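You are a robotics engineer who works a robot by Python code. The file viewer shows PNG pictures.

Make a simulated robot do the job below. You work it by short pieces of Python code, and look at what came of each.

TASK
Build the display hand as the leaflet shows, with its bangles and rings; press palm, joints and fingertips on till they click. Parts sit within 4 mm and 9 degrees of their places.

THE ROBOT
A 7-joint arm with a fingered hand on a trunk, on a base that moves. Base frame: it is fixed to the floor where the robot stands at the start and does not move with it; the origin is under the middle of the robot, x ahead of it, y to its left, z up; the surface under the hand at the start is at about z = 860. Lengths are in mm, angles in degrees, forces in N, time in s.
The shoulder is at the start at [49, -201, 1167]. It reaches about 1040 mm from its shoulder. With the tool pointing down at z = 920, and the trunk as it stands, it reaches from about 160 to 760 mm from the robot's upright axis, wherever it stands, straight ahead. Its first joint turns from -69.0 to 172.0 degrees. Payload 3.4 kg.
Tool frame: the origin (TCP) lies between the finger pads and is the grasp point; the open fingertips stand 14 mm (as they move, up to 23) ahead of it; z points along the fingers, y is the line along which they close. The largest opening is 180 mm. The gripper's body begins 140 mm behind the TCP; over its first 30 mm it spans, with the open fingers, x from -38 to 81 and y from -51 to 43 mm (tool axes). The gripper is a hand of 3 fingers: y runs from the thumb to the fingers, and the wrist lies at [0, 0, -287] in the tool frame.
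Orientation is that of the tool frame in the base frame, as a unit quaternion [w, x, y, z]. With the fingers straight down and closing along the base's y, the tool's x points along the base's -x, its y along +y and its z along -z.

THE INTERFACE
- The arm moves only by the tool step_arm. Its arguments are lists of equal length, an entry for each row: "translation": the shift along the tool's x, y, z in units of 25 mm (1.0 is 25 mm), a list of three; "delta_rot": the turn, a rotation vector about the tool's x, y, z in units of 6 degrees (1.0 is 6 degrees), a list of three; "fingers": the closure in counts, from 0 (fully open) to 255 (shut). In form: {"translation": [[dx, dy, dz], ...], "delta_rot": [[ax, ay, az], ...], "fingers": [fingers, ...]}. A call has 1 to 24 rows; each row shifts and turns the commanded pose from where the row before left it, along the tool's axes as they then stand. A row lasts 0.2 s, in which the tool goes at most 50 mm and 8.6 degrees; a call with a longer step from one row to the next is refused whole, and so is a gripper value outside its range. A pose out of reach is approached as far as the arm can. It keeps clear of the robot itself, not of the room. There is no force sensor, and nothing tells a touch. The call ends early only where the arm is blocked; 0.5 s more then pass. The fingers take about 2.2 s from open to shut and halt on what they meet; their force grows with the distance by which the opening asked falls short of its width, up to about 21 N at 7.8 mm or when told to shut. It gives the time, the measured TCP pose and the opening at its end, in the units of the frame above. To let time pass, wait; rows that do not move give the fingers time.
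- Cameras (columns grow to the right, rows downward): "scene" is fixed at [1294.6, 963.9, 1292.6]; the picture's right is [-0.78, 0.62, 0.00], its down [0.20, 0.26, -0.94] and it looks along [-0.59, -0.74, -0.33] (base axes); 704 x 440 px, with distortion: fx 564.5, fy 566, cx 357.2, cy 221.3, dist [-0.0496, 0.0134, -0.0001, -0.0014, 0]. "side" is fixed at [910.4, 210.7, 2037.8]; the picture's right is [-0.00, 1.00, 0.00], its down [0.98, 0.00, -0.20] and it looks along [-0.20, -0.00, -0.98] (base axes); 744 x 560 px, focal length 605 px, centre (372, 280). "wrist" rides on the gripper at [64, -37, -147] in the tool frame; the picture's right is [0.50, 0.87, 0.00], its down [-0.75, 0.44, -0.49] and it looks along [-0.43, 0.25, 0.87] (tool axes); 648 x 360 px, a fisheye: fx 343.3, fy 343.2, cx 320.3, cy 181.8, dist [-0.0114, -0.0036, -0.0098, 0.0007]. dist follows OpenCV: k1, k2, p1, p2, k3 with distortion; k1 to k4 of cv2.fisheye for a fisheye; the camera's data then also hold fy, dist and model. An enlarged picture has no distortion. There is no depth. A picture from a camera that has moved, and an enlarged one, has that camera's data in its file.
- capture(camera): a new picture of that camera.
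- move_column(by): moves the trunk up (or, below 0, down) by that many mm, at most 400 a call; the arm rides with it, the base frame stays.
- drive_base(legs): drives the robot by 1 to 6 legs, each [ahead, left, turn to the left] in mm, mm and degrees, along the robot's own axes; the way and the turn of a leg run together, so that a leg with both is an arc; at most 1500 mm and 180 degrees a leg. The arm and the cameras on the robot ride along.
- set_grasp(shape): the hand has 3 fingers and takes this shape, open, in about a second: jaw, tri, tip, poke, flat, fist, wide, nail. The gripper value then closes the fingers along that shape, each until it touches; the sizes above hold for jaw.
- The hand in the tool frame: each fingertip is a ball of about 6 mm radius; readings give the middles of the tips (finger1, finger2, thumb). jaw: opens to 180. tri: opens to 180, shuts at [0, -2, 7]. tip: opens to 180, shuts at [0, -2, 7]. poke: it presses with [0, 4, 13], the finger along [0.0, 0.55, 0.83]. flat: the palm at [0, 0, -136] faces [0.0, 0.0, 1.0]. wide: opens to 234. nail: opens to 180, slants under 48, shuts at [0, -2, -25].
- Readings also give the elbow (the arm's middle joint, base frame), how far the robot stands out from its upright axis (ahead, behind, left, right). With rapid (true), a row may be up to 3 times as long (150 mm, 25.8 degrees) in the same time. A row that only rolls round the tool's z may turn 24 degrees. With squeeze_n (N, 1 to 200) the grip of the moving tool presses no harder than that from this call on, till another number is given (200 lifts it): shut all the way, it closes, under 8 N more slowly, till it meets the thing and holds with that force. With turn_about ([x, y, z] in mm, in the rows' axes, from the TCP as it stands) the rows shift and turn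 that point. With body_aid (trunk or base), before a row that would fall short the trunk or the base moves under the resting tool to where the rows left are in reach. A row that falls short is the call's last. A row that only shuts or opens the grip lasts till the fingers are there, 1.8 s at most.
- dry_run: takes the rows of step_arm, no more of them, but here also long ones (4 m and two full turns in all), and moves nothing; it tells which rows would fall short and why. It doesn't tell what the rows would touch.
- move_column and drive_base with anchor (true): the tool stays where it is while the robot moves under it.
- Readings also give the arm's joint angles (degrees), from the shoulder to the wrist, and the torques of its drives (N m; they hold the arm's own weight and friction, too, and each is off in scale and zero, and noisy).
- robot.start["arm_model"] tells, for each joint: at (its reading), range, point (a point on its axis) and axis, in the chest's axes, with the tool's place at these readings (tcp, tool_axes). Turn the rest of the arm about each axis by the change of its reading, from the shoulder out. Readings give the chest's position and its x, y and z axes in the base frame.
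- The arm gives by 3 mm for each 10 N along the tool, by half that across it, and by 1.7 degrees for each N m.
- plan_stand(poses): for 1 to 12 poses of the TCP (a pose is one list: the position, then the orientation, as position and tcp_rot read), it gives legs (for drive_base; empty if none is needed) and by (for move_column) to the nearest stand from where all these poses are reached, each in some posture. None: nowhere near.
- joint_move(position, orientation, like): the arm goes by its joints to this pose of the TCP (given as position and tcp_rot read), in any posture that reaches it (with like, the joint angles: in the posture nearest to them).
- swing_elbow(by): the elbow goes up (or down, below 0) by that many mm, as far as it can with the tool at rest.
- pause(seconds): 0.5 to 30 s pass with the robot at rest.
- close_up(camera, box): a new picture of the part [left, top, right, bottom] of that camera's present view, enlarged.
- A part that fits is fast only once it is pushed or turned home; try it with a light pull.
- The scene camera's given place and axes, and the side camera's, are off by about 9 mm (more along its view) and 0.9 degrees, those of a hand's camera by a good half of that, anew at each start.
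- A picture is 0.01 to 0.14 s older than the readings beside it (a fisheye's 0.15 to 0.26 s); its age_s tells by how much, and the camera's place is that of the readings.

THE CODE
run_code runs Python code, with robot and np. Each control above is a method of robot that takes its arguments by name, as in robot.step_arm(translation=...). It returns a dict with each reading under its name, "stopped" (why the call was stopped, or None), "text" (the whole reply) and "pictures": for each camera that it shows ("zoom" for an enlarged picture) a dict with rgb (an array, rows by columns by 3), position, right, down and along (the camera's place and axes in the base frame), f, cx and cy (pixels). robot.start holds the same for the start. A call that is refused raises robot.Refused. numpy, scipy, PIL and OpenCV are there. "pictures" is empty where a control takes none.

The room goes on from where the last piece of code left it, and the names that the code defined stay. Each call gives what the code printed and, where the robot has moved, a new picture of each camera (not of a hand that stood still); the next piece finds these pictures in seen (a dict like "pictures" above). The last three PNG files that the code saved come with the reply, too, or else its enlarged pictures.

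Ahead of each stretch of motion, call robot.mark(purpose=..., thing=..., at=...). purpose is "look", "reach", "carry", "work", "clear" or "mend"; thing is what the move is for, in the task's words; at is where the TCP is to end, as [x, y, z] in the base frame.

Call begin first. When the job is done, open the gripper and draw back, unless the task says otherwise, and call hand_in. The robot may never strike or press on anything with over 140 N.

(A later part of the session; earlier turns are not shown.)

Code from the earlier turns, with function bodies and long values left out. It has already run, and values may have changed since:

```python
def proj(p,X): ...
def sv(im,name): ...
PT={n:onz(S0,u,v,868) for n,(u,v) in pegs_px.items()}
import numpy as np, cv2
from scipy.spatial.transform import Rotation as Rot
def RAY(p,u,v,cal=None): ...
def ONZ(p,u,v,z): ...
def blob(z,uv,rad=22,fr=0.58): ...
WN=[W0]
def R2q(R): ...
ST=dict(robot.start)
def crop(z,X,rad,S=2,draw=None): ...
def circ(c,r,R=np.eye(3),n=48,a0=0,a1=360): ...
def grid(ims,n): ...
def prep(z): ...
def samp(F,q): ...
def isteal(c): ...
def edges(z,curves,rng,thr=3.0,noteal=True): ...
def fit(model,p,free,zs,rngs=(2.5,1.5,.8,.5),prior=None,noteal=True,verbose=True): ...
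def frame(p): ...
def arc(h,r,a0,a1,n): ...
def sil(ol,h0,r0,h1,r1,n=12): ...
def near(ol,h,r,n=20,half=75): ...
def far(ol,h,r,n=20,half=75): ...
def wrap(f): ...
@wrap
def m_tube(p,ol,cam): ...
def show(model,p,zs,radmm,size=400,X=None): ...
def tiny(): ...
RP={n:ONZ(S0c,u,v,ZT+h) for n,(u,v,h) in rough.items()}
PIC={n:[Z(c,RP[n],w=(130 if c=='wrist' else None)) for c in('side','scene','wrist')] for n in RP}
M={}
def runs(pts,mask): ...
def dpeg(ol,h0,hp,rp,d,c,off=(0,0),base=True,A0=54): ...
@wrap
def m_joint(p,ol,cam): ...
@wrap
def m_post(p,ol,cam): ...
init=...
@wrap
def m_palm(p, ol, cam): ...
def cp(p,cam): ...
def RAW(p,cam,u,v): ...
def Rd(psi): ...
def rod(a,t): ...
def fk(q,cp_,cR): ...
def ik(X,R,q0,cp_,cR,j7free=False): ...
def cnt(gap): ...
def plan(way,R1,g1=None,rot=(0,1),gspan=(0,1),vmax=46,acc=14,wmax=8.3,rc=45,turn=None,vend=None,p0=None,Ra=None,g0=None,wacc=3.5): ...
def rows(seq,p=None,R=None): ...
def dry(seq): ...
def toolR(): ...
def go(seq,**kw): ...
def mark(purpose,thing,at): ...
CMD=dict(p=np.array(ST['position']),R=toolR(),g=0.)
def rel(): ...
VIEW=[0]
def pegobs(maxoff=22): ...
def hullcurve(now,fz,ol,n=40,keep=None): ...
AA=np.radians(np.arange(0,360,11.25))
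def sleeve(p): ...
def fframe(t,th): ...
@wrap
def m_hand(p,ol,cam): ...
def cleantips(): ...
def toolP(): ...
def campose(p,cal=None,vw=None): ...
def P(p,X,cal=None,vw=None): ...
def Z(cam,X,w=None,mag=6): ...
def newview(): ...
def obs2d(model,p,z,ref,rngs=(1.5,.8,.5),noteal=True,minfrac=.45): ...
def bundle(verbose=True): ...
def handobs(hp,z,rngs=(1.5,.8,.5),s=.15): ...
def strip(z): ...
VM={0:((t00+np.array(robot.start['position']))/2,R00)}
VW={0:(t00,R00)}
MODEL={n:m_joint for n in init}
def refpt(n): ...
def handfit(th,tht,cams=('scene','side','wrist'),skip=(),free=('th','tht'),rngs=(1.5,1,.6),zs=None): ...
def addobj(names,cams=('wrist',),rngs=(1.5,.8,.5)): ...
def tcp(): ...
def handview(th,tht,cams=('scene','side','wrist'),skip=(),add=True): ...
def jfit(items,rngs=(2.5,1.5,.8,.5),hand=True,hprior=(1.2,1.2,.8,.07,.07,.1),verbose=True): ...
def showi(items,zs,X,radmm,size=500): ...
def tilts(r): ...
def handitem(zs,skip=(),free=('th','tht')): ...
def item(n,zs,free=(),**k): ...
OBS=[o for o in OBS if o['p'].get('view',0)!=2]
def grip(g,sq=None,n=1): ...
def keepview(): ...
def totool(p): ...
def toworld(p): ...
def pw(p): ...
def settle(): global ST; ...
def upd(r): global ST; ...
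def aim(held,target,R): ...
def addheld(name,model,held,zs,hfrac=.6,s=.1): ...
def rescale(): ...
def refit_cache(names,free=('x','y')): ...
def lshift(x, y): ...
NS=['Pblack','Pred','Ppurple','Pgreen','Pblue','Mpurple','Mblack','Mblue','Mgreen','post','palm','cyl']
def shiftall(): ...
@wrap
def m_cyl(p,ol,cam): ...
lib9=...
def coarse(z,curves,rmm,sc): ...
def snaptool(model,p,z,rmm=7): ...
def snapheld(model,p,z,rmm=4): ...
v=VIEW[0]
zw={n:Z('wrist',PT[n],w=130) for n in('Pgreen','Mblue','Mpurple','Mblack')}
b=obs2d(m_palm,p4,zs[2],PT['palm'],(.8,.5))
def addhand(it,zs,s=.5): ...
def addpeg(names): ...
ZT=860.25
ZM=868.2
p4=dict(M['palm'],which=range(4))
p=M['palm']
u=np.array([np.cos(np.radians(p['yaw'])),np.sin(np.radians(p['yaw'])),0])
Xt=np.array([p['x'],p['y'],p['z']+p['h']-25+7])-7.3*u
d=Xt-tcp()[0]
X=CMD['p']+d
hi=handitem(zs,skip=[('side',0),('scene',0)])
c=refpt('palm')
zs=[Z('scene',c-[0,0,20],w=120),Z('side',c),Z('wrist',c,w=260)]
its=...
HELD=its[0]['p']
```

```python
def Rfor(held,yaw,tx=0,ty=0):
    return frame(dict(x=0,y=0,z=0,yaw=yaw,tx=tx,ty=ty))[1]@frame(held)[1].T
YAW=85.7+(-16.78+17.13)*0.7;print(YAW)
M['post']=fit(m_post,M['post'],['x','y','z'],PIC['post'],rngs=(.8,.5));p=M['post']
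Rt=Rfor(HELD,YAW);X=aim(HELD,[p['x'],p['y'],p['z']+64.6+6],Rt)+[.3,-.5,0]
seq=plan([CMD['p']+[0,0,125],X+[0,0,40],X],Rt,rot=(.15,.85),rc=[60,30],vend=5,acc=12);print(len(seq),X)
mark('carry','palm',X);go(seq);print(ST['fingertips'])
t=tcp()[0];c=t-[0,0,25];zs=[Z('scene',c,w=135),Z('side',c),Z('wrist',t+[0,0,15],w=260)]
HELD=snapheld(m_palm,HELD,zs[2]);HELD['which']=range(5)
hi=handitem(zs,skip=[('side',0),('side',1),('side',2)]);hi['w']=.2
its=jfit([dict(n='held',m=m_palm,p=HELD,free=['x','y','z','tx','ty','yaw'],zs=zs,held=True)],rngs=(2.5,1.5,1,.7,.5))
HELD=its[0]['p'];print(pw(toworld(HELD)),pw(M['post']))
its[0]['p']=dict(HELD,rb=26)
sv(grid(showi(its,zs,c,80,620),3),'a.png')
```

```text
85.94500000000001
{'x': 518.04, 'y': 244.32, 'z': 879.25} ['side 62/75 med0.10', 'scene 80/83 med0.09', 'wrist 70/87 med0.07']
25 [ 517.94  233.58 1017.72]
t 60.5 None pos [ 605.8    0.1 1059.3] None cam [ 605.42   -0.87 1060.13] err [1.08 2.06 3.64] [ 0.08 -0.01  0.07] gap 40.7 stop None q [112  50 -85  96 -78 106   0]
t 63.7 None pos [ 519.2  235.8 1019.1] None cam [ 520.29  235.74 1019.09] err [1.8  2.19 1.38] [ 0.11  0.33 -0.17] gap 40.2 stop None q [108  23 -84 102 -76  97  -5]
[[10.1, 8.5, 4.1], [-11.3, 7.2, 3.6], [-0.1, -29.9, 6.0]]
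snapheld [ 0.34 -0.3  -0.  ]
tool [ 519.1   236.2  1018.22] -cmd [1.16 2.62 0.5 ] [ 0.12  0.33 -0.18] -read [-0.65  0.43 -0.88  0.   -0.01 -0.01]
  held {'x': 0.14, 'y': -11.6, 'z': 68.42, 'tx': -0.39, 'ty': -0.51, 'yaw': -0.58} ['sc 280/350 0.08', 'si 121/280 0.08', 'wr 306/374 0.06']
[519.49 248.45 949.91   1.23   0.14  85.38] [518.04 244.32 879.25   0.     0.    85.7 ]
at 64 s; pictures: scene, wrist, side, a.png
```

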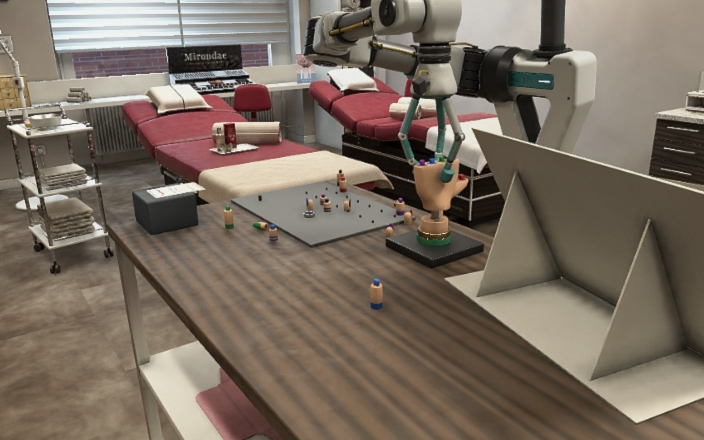

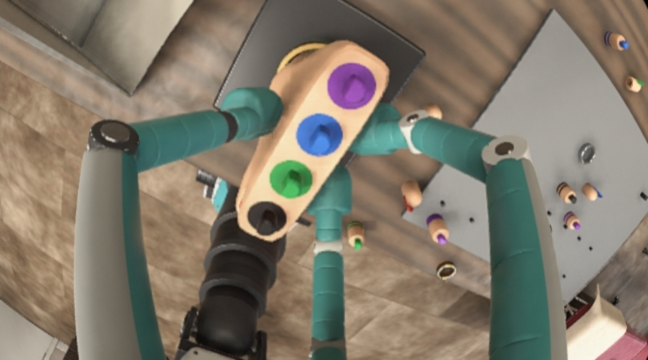

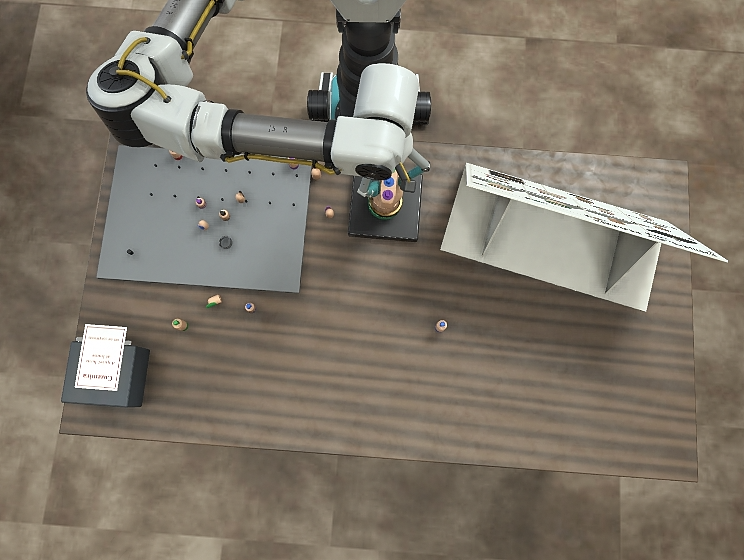

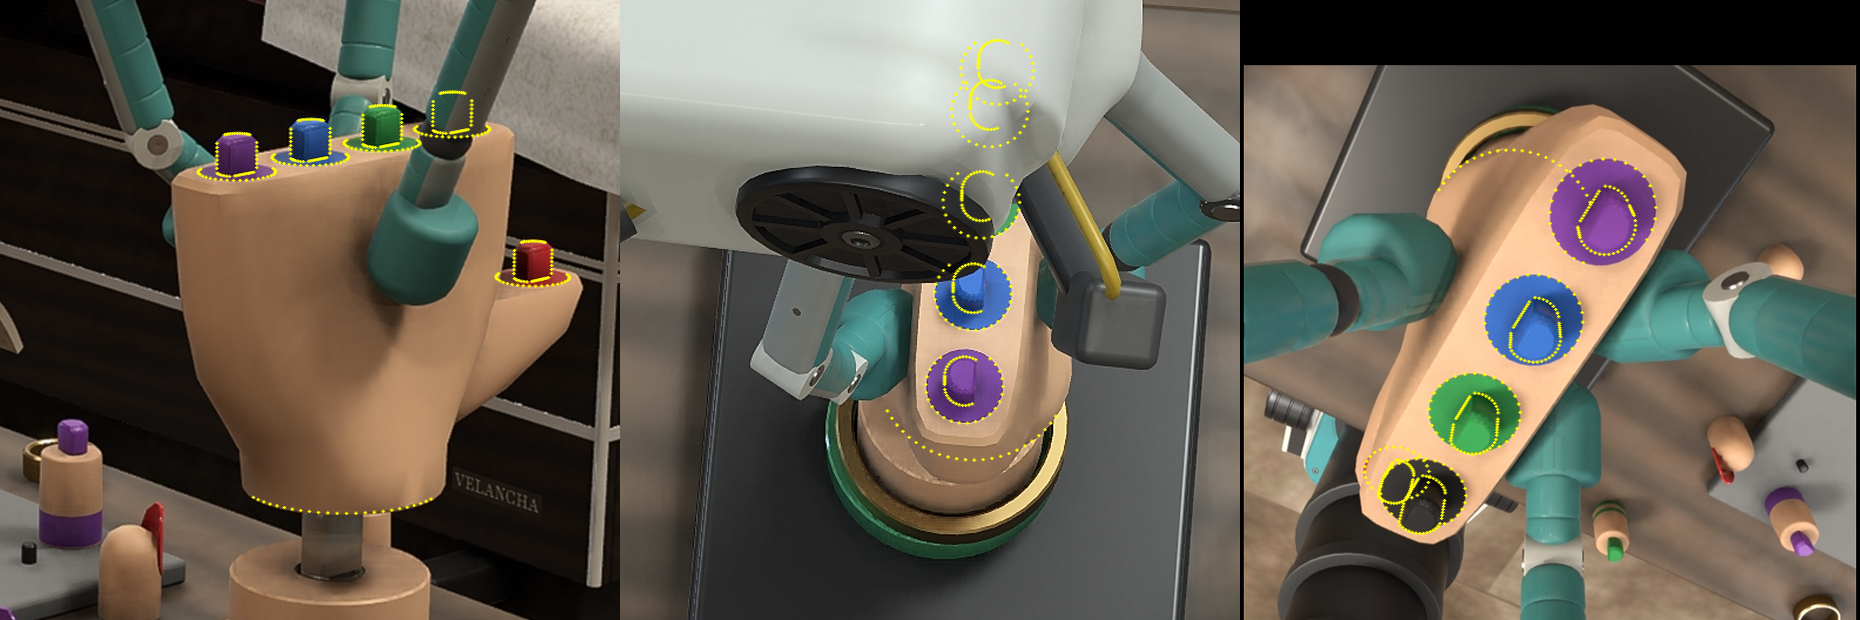

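```python
def m_palm2(p,o,cam=None): return m_palm(dict(p,rb=p['rb'] if cam=='scene' else 0,which=[0,1] if cam=='side' else (range(4) if cam=='wrist' else range(5))),o,cam)
HELD['rb']=26.1
def measpalm(rngs=(1.5,1,.7,.5),free=('x','y','z','tx','ty','yaw')):
    global HELD,zs,its
    t=tcp()[0];c=t-[0,0,25];zs=[Z('scene',c,w=135),Z('side',c),Z('wrist',t+[0,0,15],w=260)]
    its=jfit([dict(n='held',m=m_palm2,p=HELD,free=list(free),zs=zs,held=True)],rngs=rngs)
    HELD=its[0]['p'];w=toworld(HELD);print(pw(w));return w
w=measpalm()
def correct(held,target,yaw,gain=1.):
    """commanded pose that brings the held part's origin to target, upright, at yaw"""
    t,R=tcp();Rt=Rfor(held,yaw);Xt=aim(held,target,Rt)
    return CMD['p']+(Xt-t)*np.array([gain,gain,1]),Rt@R.T@CMD['R']
p=M['post'];X,Rt=correct(HELD,[p['x'],p['y'],p['z']+64.6+1.5],YAW,.85);print(X-CMD['p'])
mark('carry','palm',X);go(plan([X],Rt,acc=4))
w=measpalm((2,1.2,.8,.5))
sv(grid(showi(its,zs[:1],tcp()[0]-[0,0,45],70,620),1),'a.png')
```

```text
tool [ 519.1   236.18 1018.2 ] -cmd [1.16 2.6  0.48] [ 0.11  0.33 -0.15] -read [-0.65  0.4  -0.9  -0.   -0.01  0.02]
  held {'x': 0.14, 'y': -11.89, 'z': 68.41, 'tx': -0.39, 'ty': -0.69, 'yaw': -0.58} ['sc 294/374 0.09', 'si 100/112 0.07', 'wr 274/299 0.05']
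[519.5  248.71 949.91   1.4    0.13  85.41]
[-1.29 -2.31 -4.27]
t 64.7 None pos [ 516.8  232.6 1013.2] None cam [ 517.09  232.39 1012.63] err [ 0.29  1.23 -0.53] [ 0.1   0.24 -0.17] gap 40.2 stop None q [108  22 -85 103 -76  98  -5]
tool [ 516.35  233.14 1012.8 ] -cmd [-0.3   1.88 -0.65] [ 0.1   0.23 -0.17] -read [-0.59  0.65 -0.12 -0.   -0.   -0.  ]
  held {'x': 0.17, 'y': -12.17, 'z': 68.38, 'tx': -0.39, 'ty': -0.87, 'yaw': -0.58} ['sc 288/374 0.08', 'si 100/110 0.06', 'wr 273/299 0.04']
[516.97 244.27 944.25   0.16  -0.11  85.93]
at 65 s; pictures: scene, wrist, side, a.png
```

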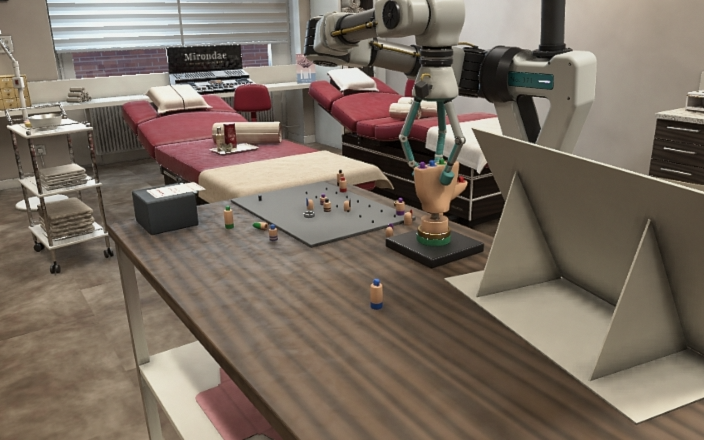

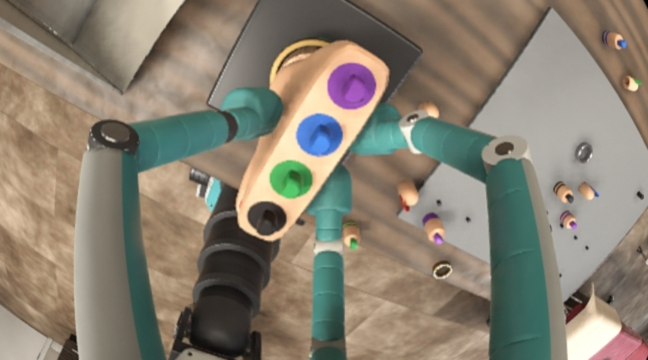

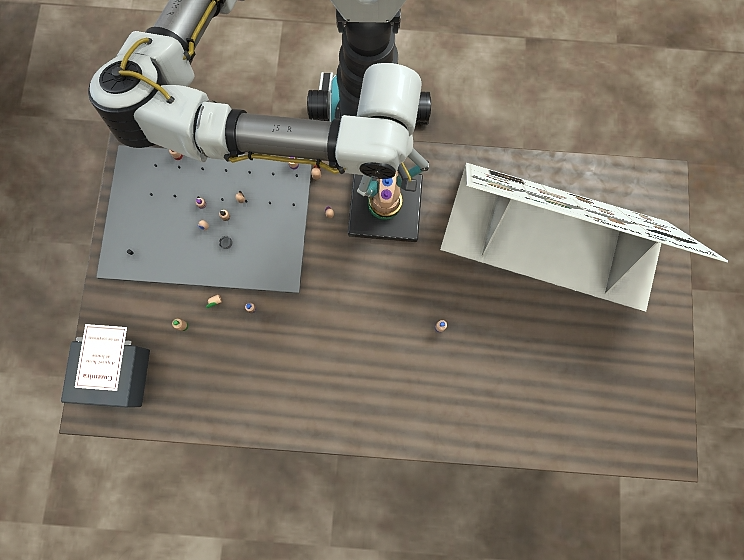

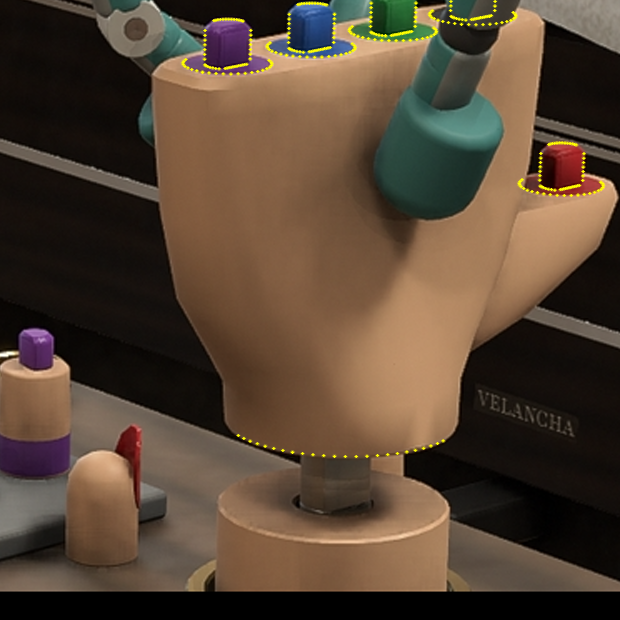

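```python
def line(ds,R=None,g=None):
    R=CMD['R'] if R is None else R;g=CMD['g'] if g is None else g
    return [(CMD['p']+np.array(d,float),R,g) for d in ds]
mark('work','palm',CMD['p']+[.8,0,-19.5])
go(line([[.8,0,-1],[.8,0,-3],[.8,0,-6],[.8,0,-10],[.8,0,-14],[.8,0,-17.5],[.8,0,-19.5]]));print(ST['fingertips'],ST['joint torques'])
w=measpalm((2.5,1.5,1,.7,.5))
sv(grid(showi(its,zs[:1],tcp()[0]-[0,0,45],70,620),1),'a.png')
```

```text
t 66.2 None pos [518.1 233.5 996.9] None cam [517.72 233.99 996.65] err [0.46 2.48 2.83] [ 0.16  0.19 -0.29] gap 40.2 stop None q [107  23 -86 104 -78  96  -4]
[[10.1, 8.5, 4.1], [-11.3, 7.2, 3.6], [-0.1, -29.9, 6.0]] [20.7, -0.91, 7.54, -1.25, 0.45, 0.12, -0.06]
tool [517.15 233.49 995.88] -cmd [-0.3   2.23  1.93] [ 0.16  0.19 -0.26] -read [-0.76 -0.25 -0.89 -0.    0.    0.03]
  held {'x': -0.0, 'y': -11.77, 'z': 68.62, 'tx': -0.41, 'ty': -0.64, 'yaw': -0.65} ['sc 294/374 0.08', 'si 93/110 0.08', 'wr 276/299 0.04']
[517.64 244.3  927.1   -0.01  -0.15  85.77]
at 66 s; pictures: scene, wrist, side, a.png
```

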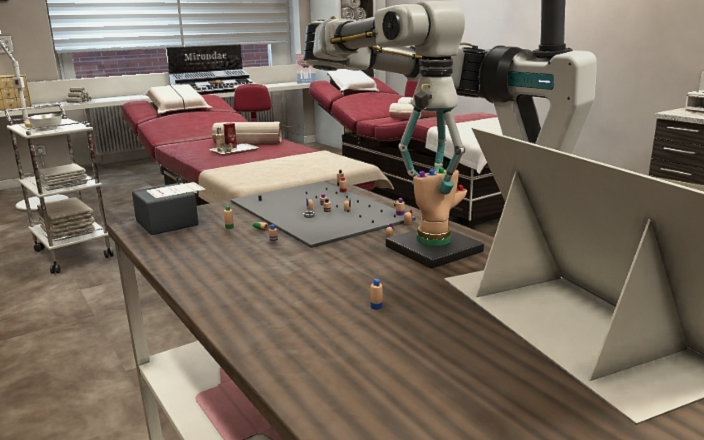

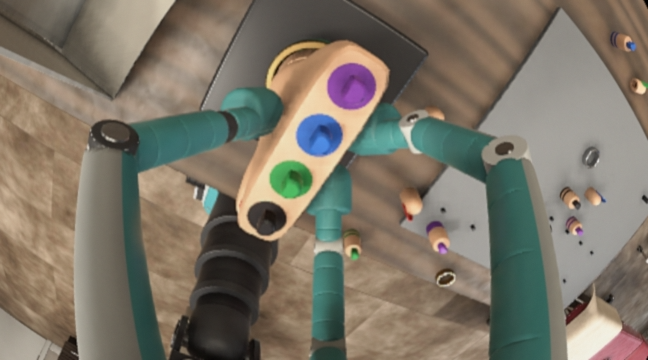

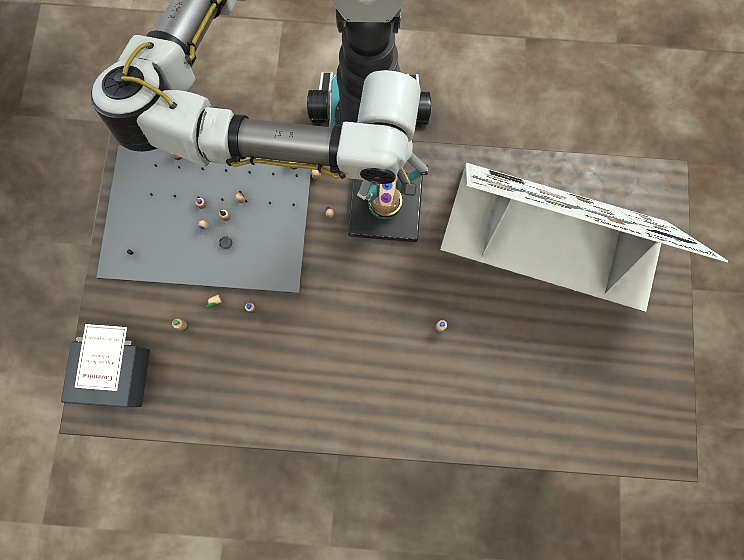

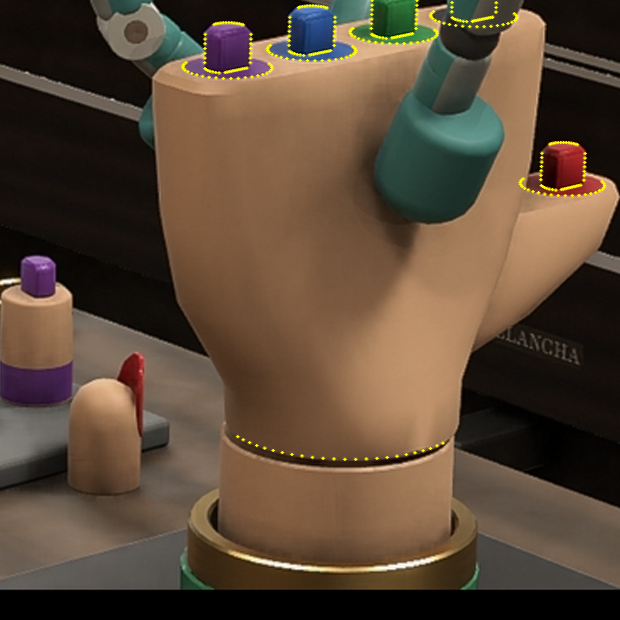

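```python
mark('work','palm',CMD['p']+[0,0,-5])
go(line([[0,0,-1.7],[0,0,-3.4],[0,0,-5],[0,0,-5]]));print(ST['fingertips'],ST['joint torques'])
w=measpalm((2.5,1.5,1,.7,.5))
sv(grid(showi(its,zs[:1],tcp()[0]-[0,0,45],70,620),1),'a.png')
```

```text
t 67.2 None pos [518.4 232.7 994.2] None cam [518.5  233.12 994.34] err [1.   1.64 5.32] [ 0.34  0.11 -0.36] gap 40.7 stop None q [107  23 -86 104 -78  96  -5]
[[10.0, 8.2, 3.5], [-11.3, 7.2, 3.6], [-0.1, -29.9, 6.0]] [17.3, -1.88, 4.24, -0.99, 0.11, 0.44, -0.11]
tool [517.19 233.11 994.02] -cmd [-0.26  1.85  5.07] [ 0.33  0.1  -0.35] -read [-1.26  0.21 -0.25 -0.01 -0.    0.  ]
  held {'x': 0.24, 'y': -12.02, 'z': 67.79, 'tx': -0.26, 'ty': -0.4, 'yaw': -0.51} ['sc 294/374 0.07', 'si 94/110 0.08', 'wr 277/299 0.05']
[518.06 244.37 926.1   -0.06  -0.08  85.82]
at 67 s; pictures: scene, wrist, side, a.png
```

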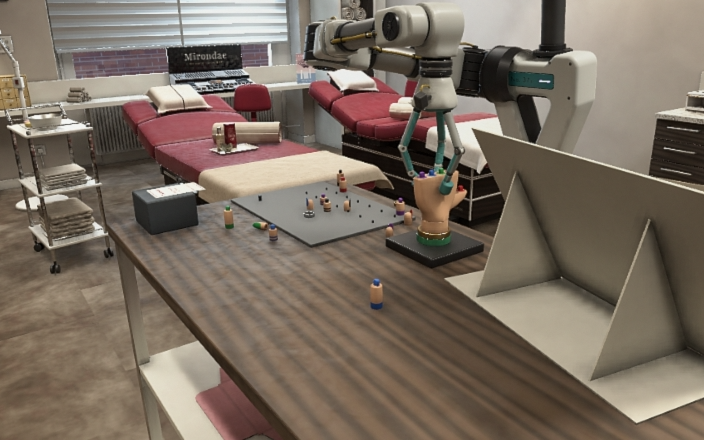

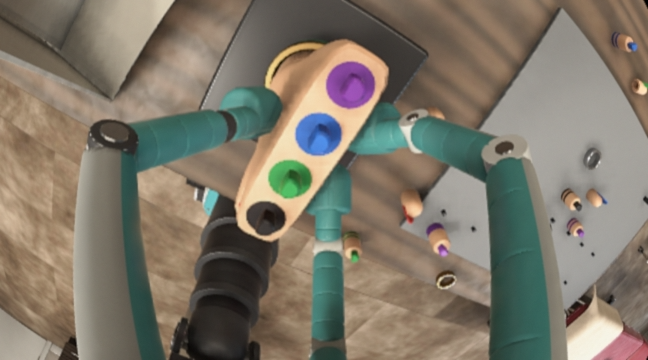

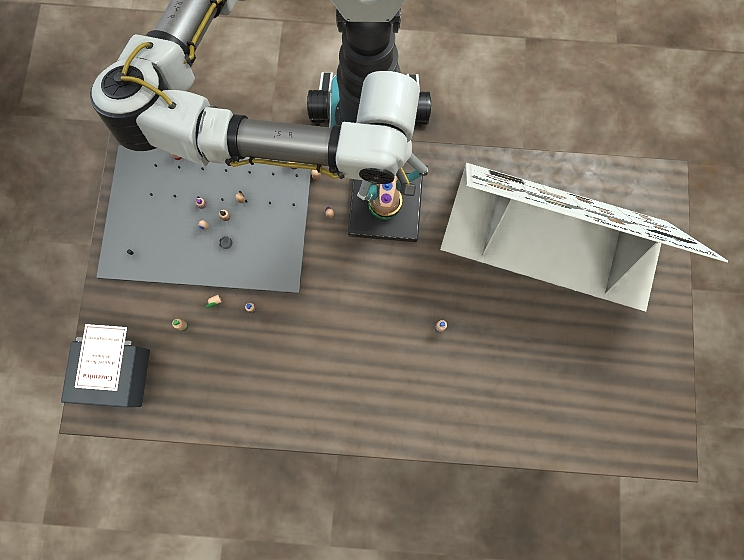

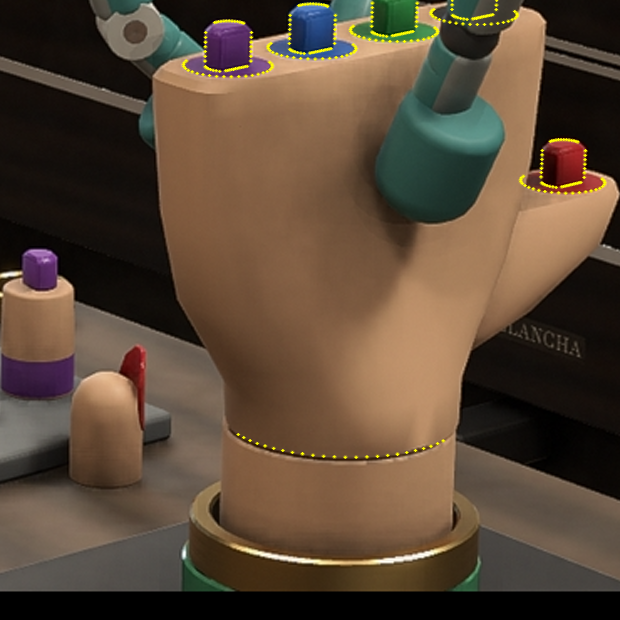

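```python
mark('work','palm',CMD['p']+[0,0,7.5])
go(line([[0,0,2.5],[0,0,5],[0,0,7.5],[0,0,7.5]]));print(ST['fingertips'],ST['joint torques'])
w=measpalm((2.5,1.5,1,.7,.5))
sv(grid(showi(its,zs[:1],tcp()[0]-[0,0,45],70,620),1),'a.png')
```

```text
t 68.2 None pos [518.2 232.7 995.9] None cam [518.84 232.   995.92] err [ 1.07  1.08 -0.54] [ 0.15  0.33 -0.33] gap 40.3 stop None q [107  23 -86 104 -78  97  -4]
[[10.6, 8.1, 3.6], [-11.3, 7.2, 3.6], [-0.1, -29.9, 6.0]] [23.68, -0.63, 9.92, -1.21, 1.27, 0.52, -0.06]
tool [517.27 233.43 994.55] -cmd [-0.19  2.16 -1.9 ] [ 0.14  0.32 -0.33] -read [-1.25  1.08 -1.36 -0.01 -0.01 -0.01]
  held {'x': 0.44, 'y': -12.0, 'z': 68.28, 'tx': -0.47, 'ty': -0.62, 'yaw': -0.51} ['sc 292/374 0.07', 'si 94/110 0.08', 'wr 272/299 0.05']
[518.07 244.41 926.11  -0.05  -0.08  85.84]
at 68 s; pictures: scene, wrist, side, a.png
```

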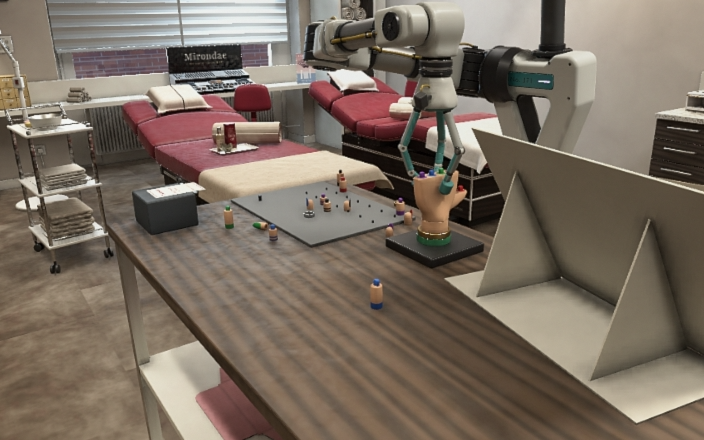

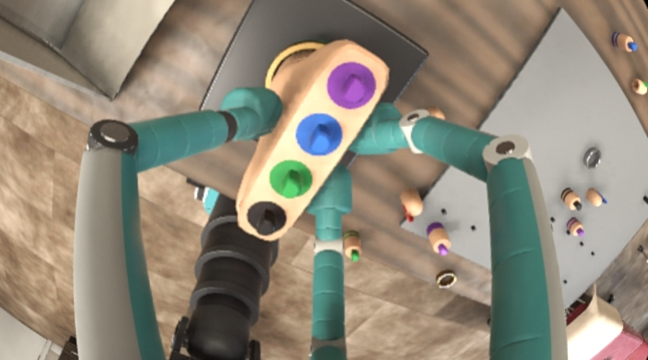

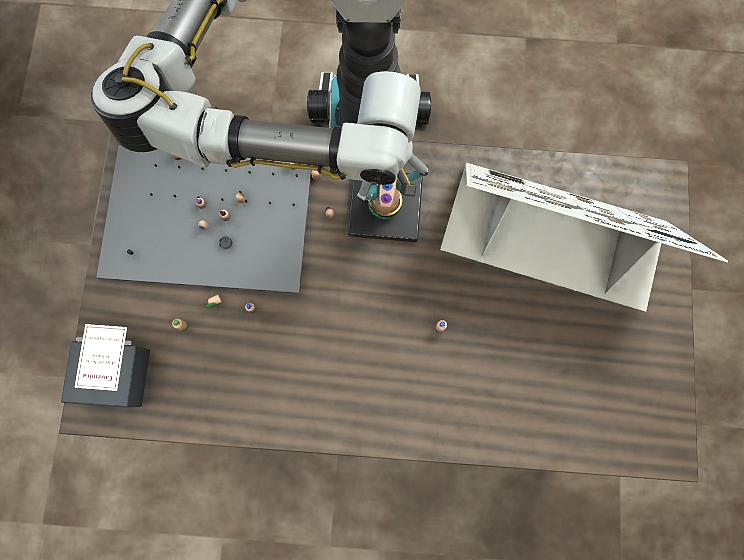

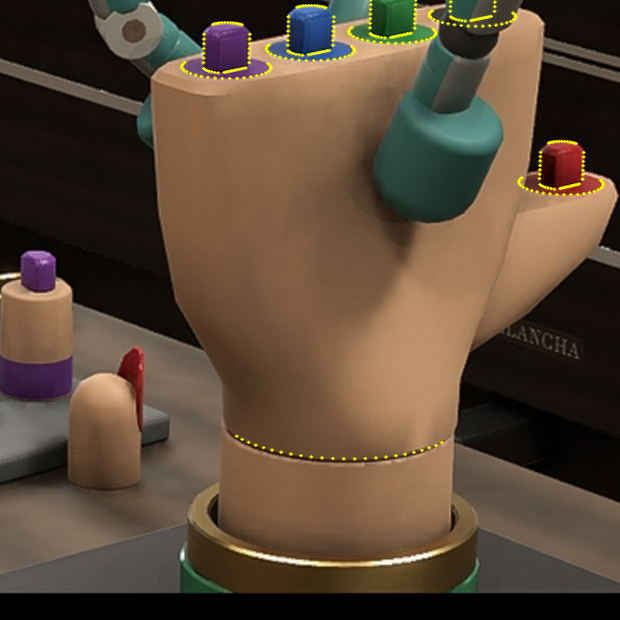

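```python
PALM=toworld(HELD);PALM.pop('rb');PALM.update(tx=0,ty=0,which=range(5));YAW=PALM['yaw']
lib10=r'''
NT=np.array([0,.08,.22,.5,.75,.9,1.]);NU=np.linspace(-1,1,7)
def nailpts(p):
    f=np.array([p['f0'],p['f1'],1,p['f3'],p['f4'],p['f5'],p['f6']]);h=p['h0']+NT*(p['h1']-p['h0'])
    y=(p['w']*f[:,None]*NU[None]).ravel();hh=np.repeat(h,7);x=-(p['xn']+p['k']*(hh-p['h0'])/20-y**2/(2*p['Rn']))
    A=np.stack([x,y,hh],1);return np.vstack([A,A+[p['th_'],0,0]])
def bodypts(p):
    prof=[(0,p['r0']-.5),(.6,p['r0']),(p['h']-p['dh'],p['r1'])]+[(p['h']-p['dh']+p['dh']*np.sin(b),p['r1']*np.cos(b)) for b in np.radians([15,30,45,60,75,89])]
    return np.vstack([np.stack([r*np.cos(AA),r*np.sin(AA),s+0*AA],1) for s,r in prof])
def inhull(Q,Hp,ol,m):
    c=Hp.mean(0);d=c-ol;d/=np.linalg.norm(d);e1=np.cross(d,[.3,.5,.81]);e1/=np.linalg.norm(e1);e2=np.cross(d,e1);D=np.linalg.norm(c-ol)
    pr=lambda X:np.stack([(X-ol)@e1,(X-ol)@e2],1)/((X-ol)@d)[:,None]*D
    h=cv2.convexHull(pr(Hp).astype(np.float32));return np.array([cv2.pointPolygonTest(h,(float(a),float(b)),True)>m for a,b in pr(Q)])
@wrap
def m_tip(p,ol,cam):
    f=p.get('_fz',p);Bf,Nf=bodypts(f),nailpts(f)
    def hidden(Q):
        d=ol-Q;d/=np.linalg.norm(d,axis=1)[:,None];S=Q[:,None]+d[:,None]*np.arange(1,30,1.5)[None,:,None]
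        hz=np.clip((S[...,2]-(f['h']-f['dh']))/f['dh'],0,None);return ((np.hypot(S[...,0],S[...,1])/(f['r1']+.2))**2+hz**2<1).any(1)
    out=hullcurve(bodypts(p),Bf,ol,60,lambda Q:~inhull(Q,Nf,ol,-.5))
    out+=hullcurve(nailpts(p),Nf,ol,50,lambda Q:~hidden(Q))
    return out
'''
exec(lib10)
T0=dict(r0=8.5,r1=8.2,h=24,dh=8.5,xn=9.6,k=.3,Rn=9.,w=7,h0=9.,h1=30.,th_=1.,f0=.5,f1=.85,f3=.98,f4=.75,f5=.48,f6=.2)
Tin={'Tblue':(160,ZM,24,(141,138)),'Tblack':(-62,ZM,24,(131,135)),'Tred':(-30,ZT,28,(134,130)),'Tpurple':(25,ZT,21,(146,135))}
ims=[];sh=np.array([0.6,.7,.5])
for n,(yaw,z0,h,_) in Tin.items():
    zs_=PIC[n];X=RP[n]+sh
    p=dict(T0,x=X[0],y=X[1],z=z0,yaw=yaw,h=h,h0=h-15,h1=h+6)
    if n=='Tred': p.update(r0=9.5,r1=9.2,xn=10.6,w=7.8)
    MODEL[n]=m_tip
    rr=[]
    for z in zs_[:2]:
        o,R,_=campose(z);cs=m_tip(p,o,z['cam']);c=np.vstack(cs).mean(0);sc=z['f']/((c-o)@R[:,2]);rr.append(RAY(z,*(P(z,c)[0]+coarse(z,cs,5,sc))));cc=c
    o,R,_=campose(zs_[0]);c=np.vstack(m_tip(p,o,'side')).mean(0);d=rr[0][0]+rr[0][1]*(c[2]-rr[0][0][2])/rr[0][1][2]-c;p.update(x=p['x']+d[0],y=p['y']+d[1])
    p=fit(m_tip,p,['x','y','yaw','h','h1'],zs_,rngs=(2,1.5,1),verbose=False)
    M[n]=fit(m_tip,p,['x','y','yaw','h','r0','r1','dh','xn','k','Rn','w','h0','h1','f0','f1','f3','f4','f5','f6'],zs_,rngs=(1,.7,.5,.4),prior=dict(f0=.05,f1=.05,f3=.05,f4=.05,f5=.05,f6=.05,Rn=1.5,k=.4))
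    ims+=show(m_tip,M[n],zs_,19,290)
sv(grid(ims,6),'a.png')
```

```text
{'x': 567.4, 'y': -117.99, 'yaw': 161.13, 'h': 23.24, 'r0': 8.25, 'r1': 8.0, 'dh': 8.8, 'xn': 8.56, 'k': -0.04, 'Rn': 9.05, 'w': 6.25, 'h0': 7.46, 'h1': 29.73, 'f0': 0.35, 'f1': 0.78, 'f3': 1.0, 'f4': 0.87, 'f5': 0.59, 'f6': 0.27} ['side 86/98 med0.08', 'scene 81/96 med0.05', 'wrist 67/76 med0.08']
{'x': 509.3, 'y': -48.17, 'yaw': -42.65, 'h': 23.46, 'r0': 8.27, 'r1': 8.03, 'dh': 9.33, 'xn': 8.61, 'k': 0.08, 'Rn': 8.68, 'w': 6.19, 'h0': 8.06, 'h1': 30.26, 'f0': 0.41, 'f1': 0.83, 'f3': 1.02, 'f4': 0.87, 'f5': 0.52, 'f6': 0.19} ['side 69/78 med0.09', 'scene 84/96 med0.08', 'wrist 96/103 med0.08']
{'x': 453.35, 'y': 102.31, 'yaw': -23.08, 'h': 27.55, 'r0': 9.45, 'r1': 9.13, 'dh': 9.13, 'xn': 9.66, 'k': 0.26, 'Rn': 8.7, 'w': 6.83, 'h0': 10.47, 'h1': 33.23, 'f0': 0.3, 'f1': 0.8, 'f3': 1.02, 'f4': 0.94, 'f5': 0.72, 'f6': 0.3} ['side 73/76 med0.06', 'scene 75/78 med0.06', 'wrist 78/85 med0.07']
{'x': 536.22, 'y': 131.9, 'yaw': 29.07, 'h': 21.04, 'r0': 8.27, 'r1': 8.12, 'dh': 10.6, 'xn': 9.23, 'k': -0.19, 'Rn': 7.59, 'w': 6.06, 'h0': 6.32, 'h1': 25.68, 'f0': 0.51, 'f1': 0.87, 'f3': 1.06, 'f4': 0.73, 'f5': 0.66, 'f6': 0.22} ['side 69/76 med0.08', 'scene 47/70 med0.14', 'wrist 92/110 med0.05']
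at 68 s; pictures: a.png
```

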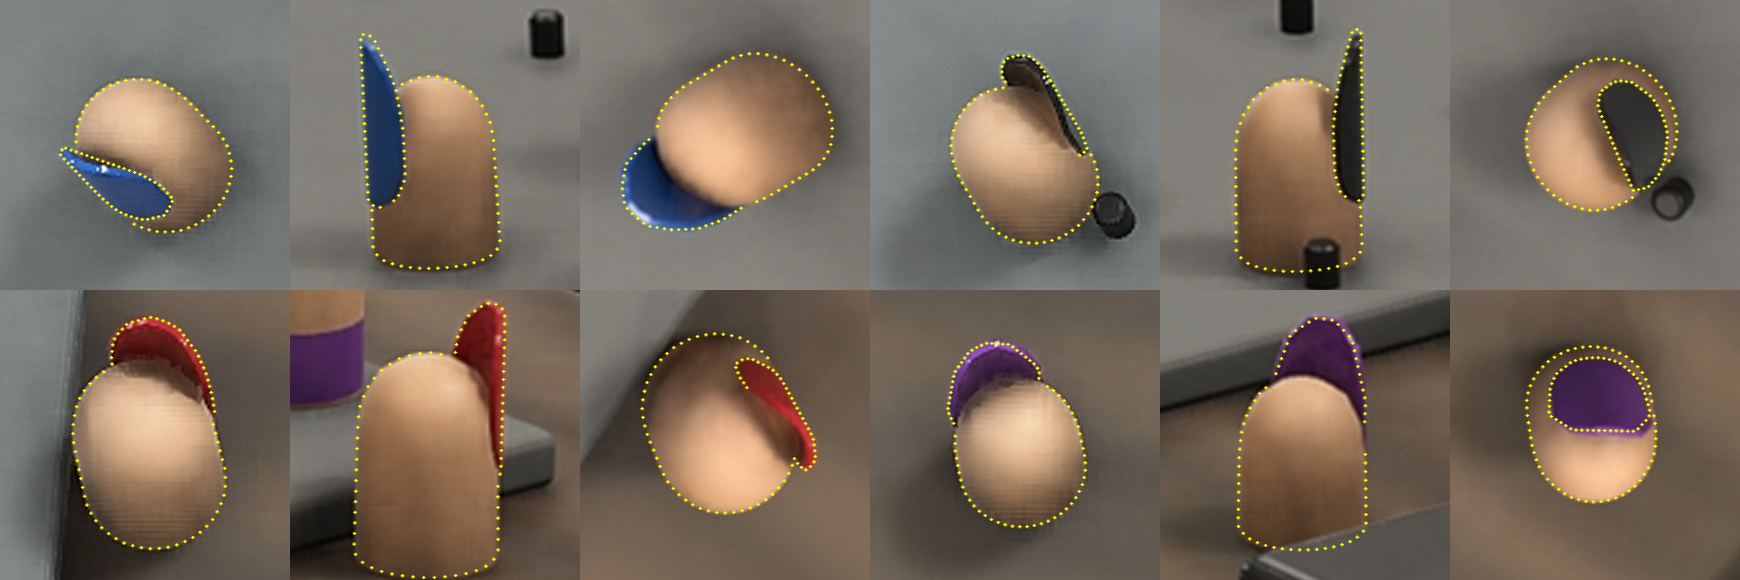

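```python
for n in Tin: PT[n]=refpt(n)
for n in init:
    M[n]=fit(m_joint,dict(M[n],z=ZM if M[n]['z']>864 else ZT),['x','y','h','yaw'],PIC[n]+([Z('side',PT[n])] if n=='Ppurple' else []),rngs=(.6,.4),verbose=(n=='Ppurple'))
COL=['purple','blue','green','black','red'];PLACED={};LOOSE=[n for n in list(init)+list(Tin)]
lib11=r'''
def seat(n):
    k=COL.index(n[1:]);c,R=frame(PALM)
    if n[0]=='P': return c+R@([0,(k-1.5)*PALM['s'],PALM['h']] if k<4 else [0,PALM['yt'],PALM['ht']])
    q=PLACED[('P' if n[0]=='M' or k==4 else 'M')+n[1:]];return np.array([q['x'],q['y'],q['z']+q['h']])
def cyls(n,p):
    c,R=frame(p)
    if n[0]=='T': return [(n,c,R,p['r0'],0,p['h']-4),(n,c,R,5.5,0,p['h'])]
    if n[0]=='R': return [(n,c,R,p['r'],0,p['h'])]
    return [(n,c,R,p['r0'],0,p['h']),(n,c,R,p['rp'],0,p['h']+9)]
def palmbox(S):
    c,R=frame(PALM);L=(S-c)@R;return (abs(L[...,0])<12.5+(PALM['h']-L[...,2])*.08)&(abs(L[...,1])<48.5)&(L[...,2]<PALM['h']-1)&(L[...,2]>25)
def mkmask(own,held=None,hn=None):
    occ=[c for n,p in PLACED.items() if n!=own for c in cyls(n,p)]+[c for n in LOOSE if n!=own for c in cyls(n,M[n])]
    if held is not None and own!=hn: occ+=cyls(hn,toworld(held))
    def mask(z,X):
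        o=campose(z)[0];d=o-X;d/=np.linalg.norm(d,axis=1)[:,None];S=X[:,None]+d[:,None]*np.r_[0,np.arange(1,110,1.5)][None,:,None];hid=palmbox(S).any(1)
        for n,c,R,r,h0,h1 in occ:
            if np.linalg.norm(c-X[0])>220: continue
            L=(S-c)@R;hid|=((np.hypot(L[...,0],L[...,1])<r+.4)&(L[...,2]>h0+.3)&(L[...,2]<h1+.3)).any(1)
        if z['cam']=='side' and z.get('view')==VIEW[0]:
            t,R=tcp();S=X[:,None]+d[:,None]*np.arange(100,450,8)[None,:,None];L=(S-t)@R;rr=np.hypot(L[...,0],L[...,1])
            hid|=(((rr<48)&(L[...,2]<-135)&(L[...,2]>-250))|((rr<75)&(L[...,2]<=-235)&(L[...,2]>-350))).any(1)
        return ~hid
    return mask
def clearance(t,R,r,skip=()):
    out={};th,tht=tilts(r);A=[]
    for k,a in enumerate(np.radians([30,150,270])):
        tp=np.array([r*np.cos(a),r*np.sin(a),7]);F=fframe(tp,tht if k==2 else th)
        A+=[(tp-F[:,2]*s,6,0) for s in range(0,32,4)]+[(tp+F[:,0]*5.5-F[:,2]*s,11.0,1) for s in(4,8,12)]
    C=np.array([R@a[0]+t for a in A]);rad=np.array([a[1] for a in A]);sl=np.array([a[2] for a in A])>0
    for n,p in list(PLACED.items())+[(n,M[n]) for n in LOOSE]:
        if n in skip: continue
        cs=cyls(n,p)+([(n,frame(p)[0]-frame(p)[1][:,0]*4,frame(p)[1],5,8,p['h1'])] if n[0]=='T' else []);d=np.full(len(C),99.)
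        for _,c,Rc,rr,h0,h1 in cs:
            L=(C-c)@Rc;d=np.minimum(d,np.hypot(np.maximum(np.hypot(L[:,0],L[:,1])-rr,0),np.maximum(np.maximum(L[:,2]-h1,h0-L[:,2]),0))-rad)
        if d.min()<15: out[n]=(round(float(d[~sl].min()),1),round(float(d[sl].min()),1))
    return out
def psi_of(R): v=-R[:,1];return np.degrees(np.arctan2(v[1],v[0]))+90
def unwrap(a,ref): return ref+(a-ref+180)%360-180
def sync(k=1.):
    t,R=tcp();CMD['p']=CMD['p']+k*(t-CMD['p']);CMD['R']=Rot.from_rotvec(k*Rot.from_matrix(R@CMD['R'].T).as_rotvec()).as_matrix()@CMD['R']
def plan24(*a,**k):
    for f in(1,1.25,1.6,2,2.6):
        kk=dict(k)
        if f>1: kk.update(vmax=49.5,wmax=8.55,acc=k.get('acc',14)*f,wacc=3.5*f,vend=(k.get('vend') or 14)*f**.5,rot=(k.get('rot',(0,1))[0]/f**.7,1-(1-k.get('rot',(0,1))[1])/f**.7))
        s=plan(*a,**kk)
        if len(s)<=24: return s
    return plan(*a,**k)
def nearitems(skip=(),nmax=3):
    out=[];p=cp(WN[0],'wrist');o=campose(p)[0]
    for n in sorted(LOOSE,key=lambda n:np.linalg.norm(refpt(n)-o)):
        if n in skip or n[0]=='R' or np.linalg.norm(refpt(n)-o)>330: continue
        u,v=proj(WN[0],refpt(n))[0]
        if 30<u<618 and 25<v<335 and len(out)<nmax: out.append(item(n,[Z('wrist',refpt(n),w=130)],mask=mkmask(n),w=.5))
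    return out
def measpick(n,name='a.png'):
    global zs,its
    c=refpt(n);zs=[Z('wrist',c,w=150),Z('scene',c)]
    snaptool(MODEL[n],M[n],zs[0],6)
    its=jfit([item(n,zs[:1],mask=mkmask(n))]+nearitems([n],2),rngs=(1,.6,.4),hprior=(3,3,.5,.05,.05,.1))
    its=jfit([item(n,zs[:1],free=['yaw'],mask=mkmask(n))],rngs=(.5,.3),hand=False);M[n]=its[0]['p']
    print('part in tool',frame(totool(M[n]))[0],'tips',ST['fingertips']);its[0]['zs']=zs
    sv(grid(showi(its,zs,c,30,420),2),name)
def reach(n,psi,gh,gap=34,up=70,over=85,what=None,psi0=None,via=()):
    p=M[n];X=np.array([p['x'],p['y'],p['z']+gh+7]);R=Rd(psi)
    print('clear',clearance(X,R,gap/2+6,[n]))
    p0=CMD['p'];turn=psi-(PSI[0] if psi0 is None else psi0)
    seq=plan24([p0+[0,0,up]]+list(via)+[X+[0,0,over],X],R,cnt(gap),rot=(.08,.86),gspan=(.15,.7),rc=[min(up*.6,45)]+[60]*len(via)+[over-32],vend=6,turn=turn);print('rows',len(seq))
    mark('reach',what or NAME(n),X);go(seq);PSI[0]=psi
def NAME(n): return n[1:]+{'P':' base joint','M':' middle joint','T':' fingertip','R':' ring'}[n[0]]
def measheld(n,free=('x','y','z','tx','ty','yaw'),fixed=None,snap=True,cams=('wrist','scene','side'),name='a.png',rngs=(1.2,.8,.5,.35)):
    global HELD,zs,its
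    c=frame(toworld(HELD))[0];t=tcp()[0];zs=[Z(k,c+[0,0,10],w=(200 if k=='wrist' else None)) for k in cams]
    if snap: HELD=snapheld(MODEL[n],HELD,zs[0],3)
    F=fixed(zs) if fixed else []
    its=jfit([dict(n='held',m=MODEL[n],p=HELD,free=list(free),zs=zs,held=True,mask=mkmask(n),prior=dict(z=1.5,tx=3,ty=3))]+F,rngs=rngs,hprior=(3,3,1,.05,.05,.1))
    HELD=its[0]['p'];w=toworld(HELD);print('held',pw(w))
    sv(grid(showi(its,zs,c+[0,0,10],36,480),3),name);return w
def built(n):
    def f(zs):
        z=zs[0];which=[k for k in range(5) if 'P'+COL[k] not in PLACED]
        F=[dict(n='palm',m=m_palm,p=dict(PALM,which=which),zs=[z],mask=mkmask('palm',HELD,n))] if which else []
        F+=[dict(n=k,m=MODEL[k],p=q,zs=[z],mask=mkmask(k,HELD,n)) for k,q in PLACED.items() if k[0]!='R']
        return F
    return f
def snapbuilt(n):
    z=Z('wrist',seat(n) if n[0]!='R' else tcp()[0]-[0,0,30],w=220);o=campose(z)[0];cs=[]
    for it in built(n)([z]):
        for c in it['m'](it['p'],o,'wrist'): cs+=runs(c,it['mask'](z,c))
    snaptool(lambda *a:cs,None,z,5)
def closeon(n,sq=200,tol=.6,g1=None):
    global HELD
    p=M[n];t=tcp()[0];d=np.array([p['x']-t[0],p['y']-t[1],0]);d[2]=np.clip(p['z']+GH[n]+7-t[2],-3,3)
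    if np.linalg.norm(d[:2])<tol: d[:2]=0
    if abs(d[2])<1: d[2]=0
    d[:2]*=.85;w=2*p.get('r0',p.get('r'));print('shift',d)
    HELD=totool(p);HELD.update(x=0,y=0,z=HELD['z']+d[2]);X=CMD['p']+d;R=CMD['R']
    mark('reach',NAME(n),X)
    go([(X,R,cnt(w+9)),(X,R,cnt(w+4)),(X,R,cnt(w)),(X,R,cnt(w-4)),(X,R,255.)],squeeze_n=sq);print(ST['fingertips'])
    v=VIEW[0];VW[v]=(VW[v-1][0]+d,VW[v][1]);LOOSE.remove(n)
def carry(n,up,hover=6,over=45,via=()):
    R=Rfor(HELD,YAW);X=aim(HELD,seat(n)+[0,0,9+hover],R);psi=unwrap(psi_of(R),PSIP[n])
    print('clear at seat',clearance(X-[0,0,9+hover],R,HELD['r0']+5,[n]),'psi',psi)
    seq=plan24([CMD['p']+[0,0,up]]+list(via)+[X+[0,0,over],X],R,rot=(.08,.85),rc=[up*.6]+[60]*len(via)+[over-12],vend=5,turn=psi-PSI[0]);print('rows',len(seq))
    mark('carry',NAME(n),X);go(seq);PSI[0]=psi
    snapbuilt(n);w=measheld(n,fixed=built(n));print('off',frame(w)[0]-seat(n),'yaw',w['yaw']-YAW);return w
'''
exec(lib11)
PSI=[psi_of(CMD['R'])%360];print(PSI)
GH={'Ppurple':22.5,'Pblue':30,'Pgreen':32,'Pblack':28,'Pred':23};PSIP={n:YAW+180 for n in GH}
def pickpsi(n): return PSIP[n]-unwrap(YAW-M[n]['yaw'],0)
mark('clear','palm',CMD['p']+[0,0,70])
go([(CMD['p']-[0,0,1.8],CMD['R'],255.),(CMD['p']-[0,0,1.8],CMD['R'],cnt(66))])
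CMD['p']=CMD['p']+[0,1.8,0]
n='Ppurple';reach(n,pickpsi(n),GH[n],up=75,over=130);measpick(n)
```

```text
{'x': 434.35, 'y': 56.16, 'h': 28.29, 'yaw': 87.46} ['side 43/123 med0.05', 'scene 70/102 med0.15', 'wrist 86/112 med0.11', 'side 22/123 med0.21']
[np.float64(176.4353930472563)]
t 70.0 None pos [517.7 232.2 995.9] None cam [517.64 231.36 995.6 ] err [0.22 0.51 1.1 ] [ 0.18  0.16 -0.22] gap 66.0 stop None q [107  23 -86 104 -78  97  -4]
clear {'Tred': (11.7, 2.5)}
rows 19
t 74.4 None pos [434.7  56.1 898.5] None cam [433.35  55.26 899.42] err [-0.33 -0.48  1.26] [ 0.17  0.14 -0.19] gap 33.4 stop None q [  94   55  -84  132  -88   94 -100]
snap [-1.83  0.86  0.  ]
tool [432.36  56.07 897.93] -cmd [-1.99 -0.09  0.23] [ 0.16  0.15 -0.23] -read [-1.66  0.39 -1.03 -0.01  0.01 -0.04]
  Ppurple {} ['wr 107/122 0.05']
  Tred {} ['wr 86/109 0.10']
  Tpurple {} ['wr 58/98 0.16']
  Ppurple {'yaw': 85.68} ['wr 106/122 0.05']
part in tool [ 0.11  2.07 29.72] tips [[20.0, 12.0, 7.2], [-20.4, 12.4, 7.0], [0.1, -22.4, 6.6]]
at 74 s; pictures: scene, wrist, side, a.png
```

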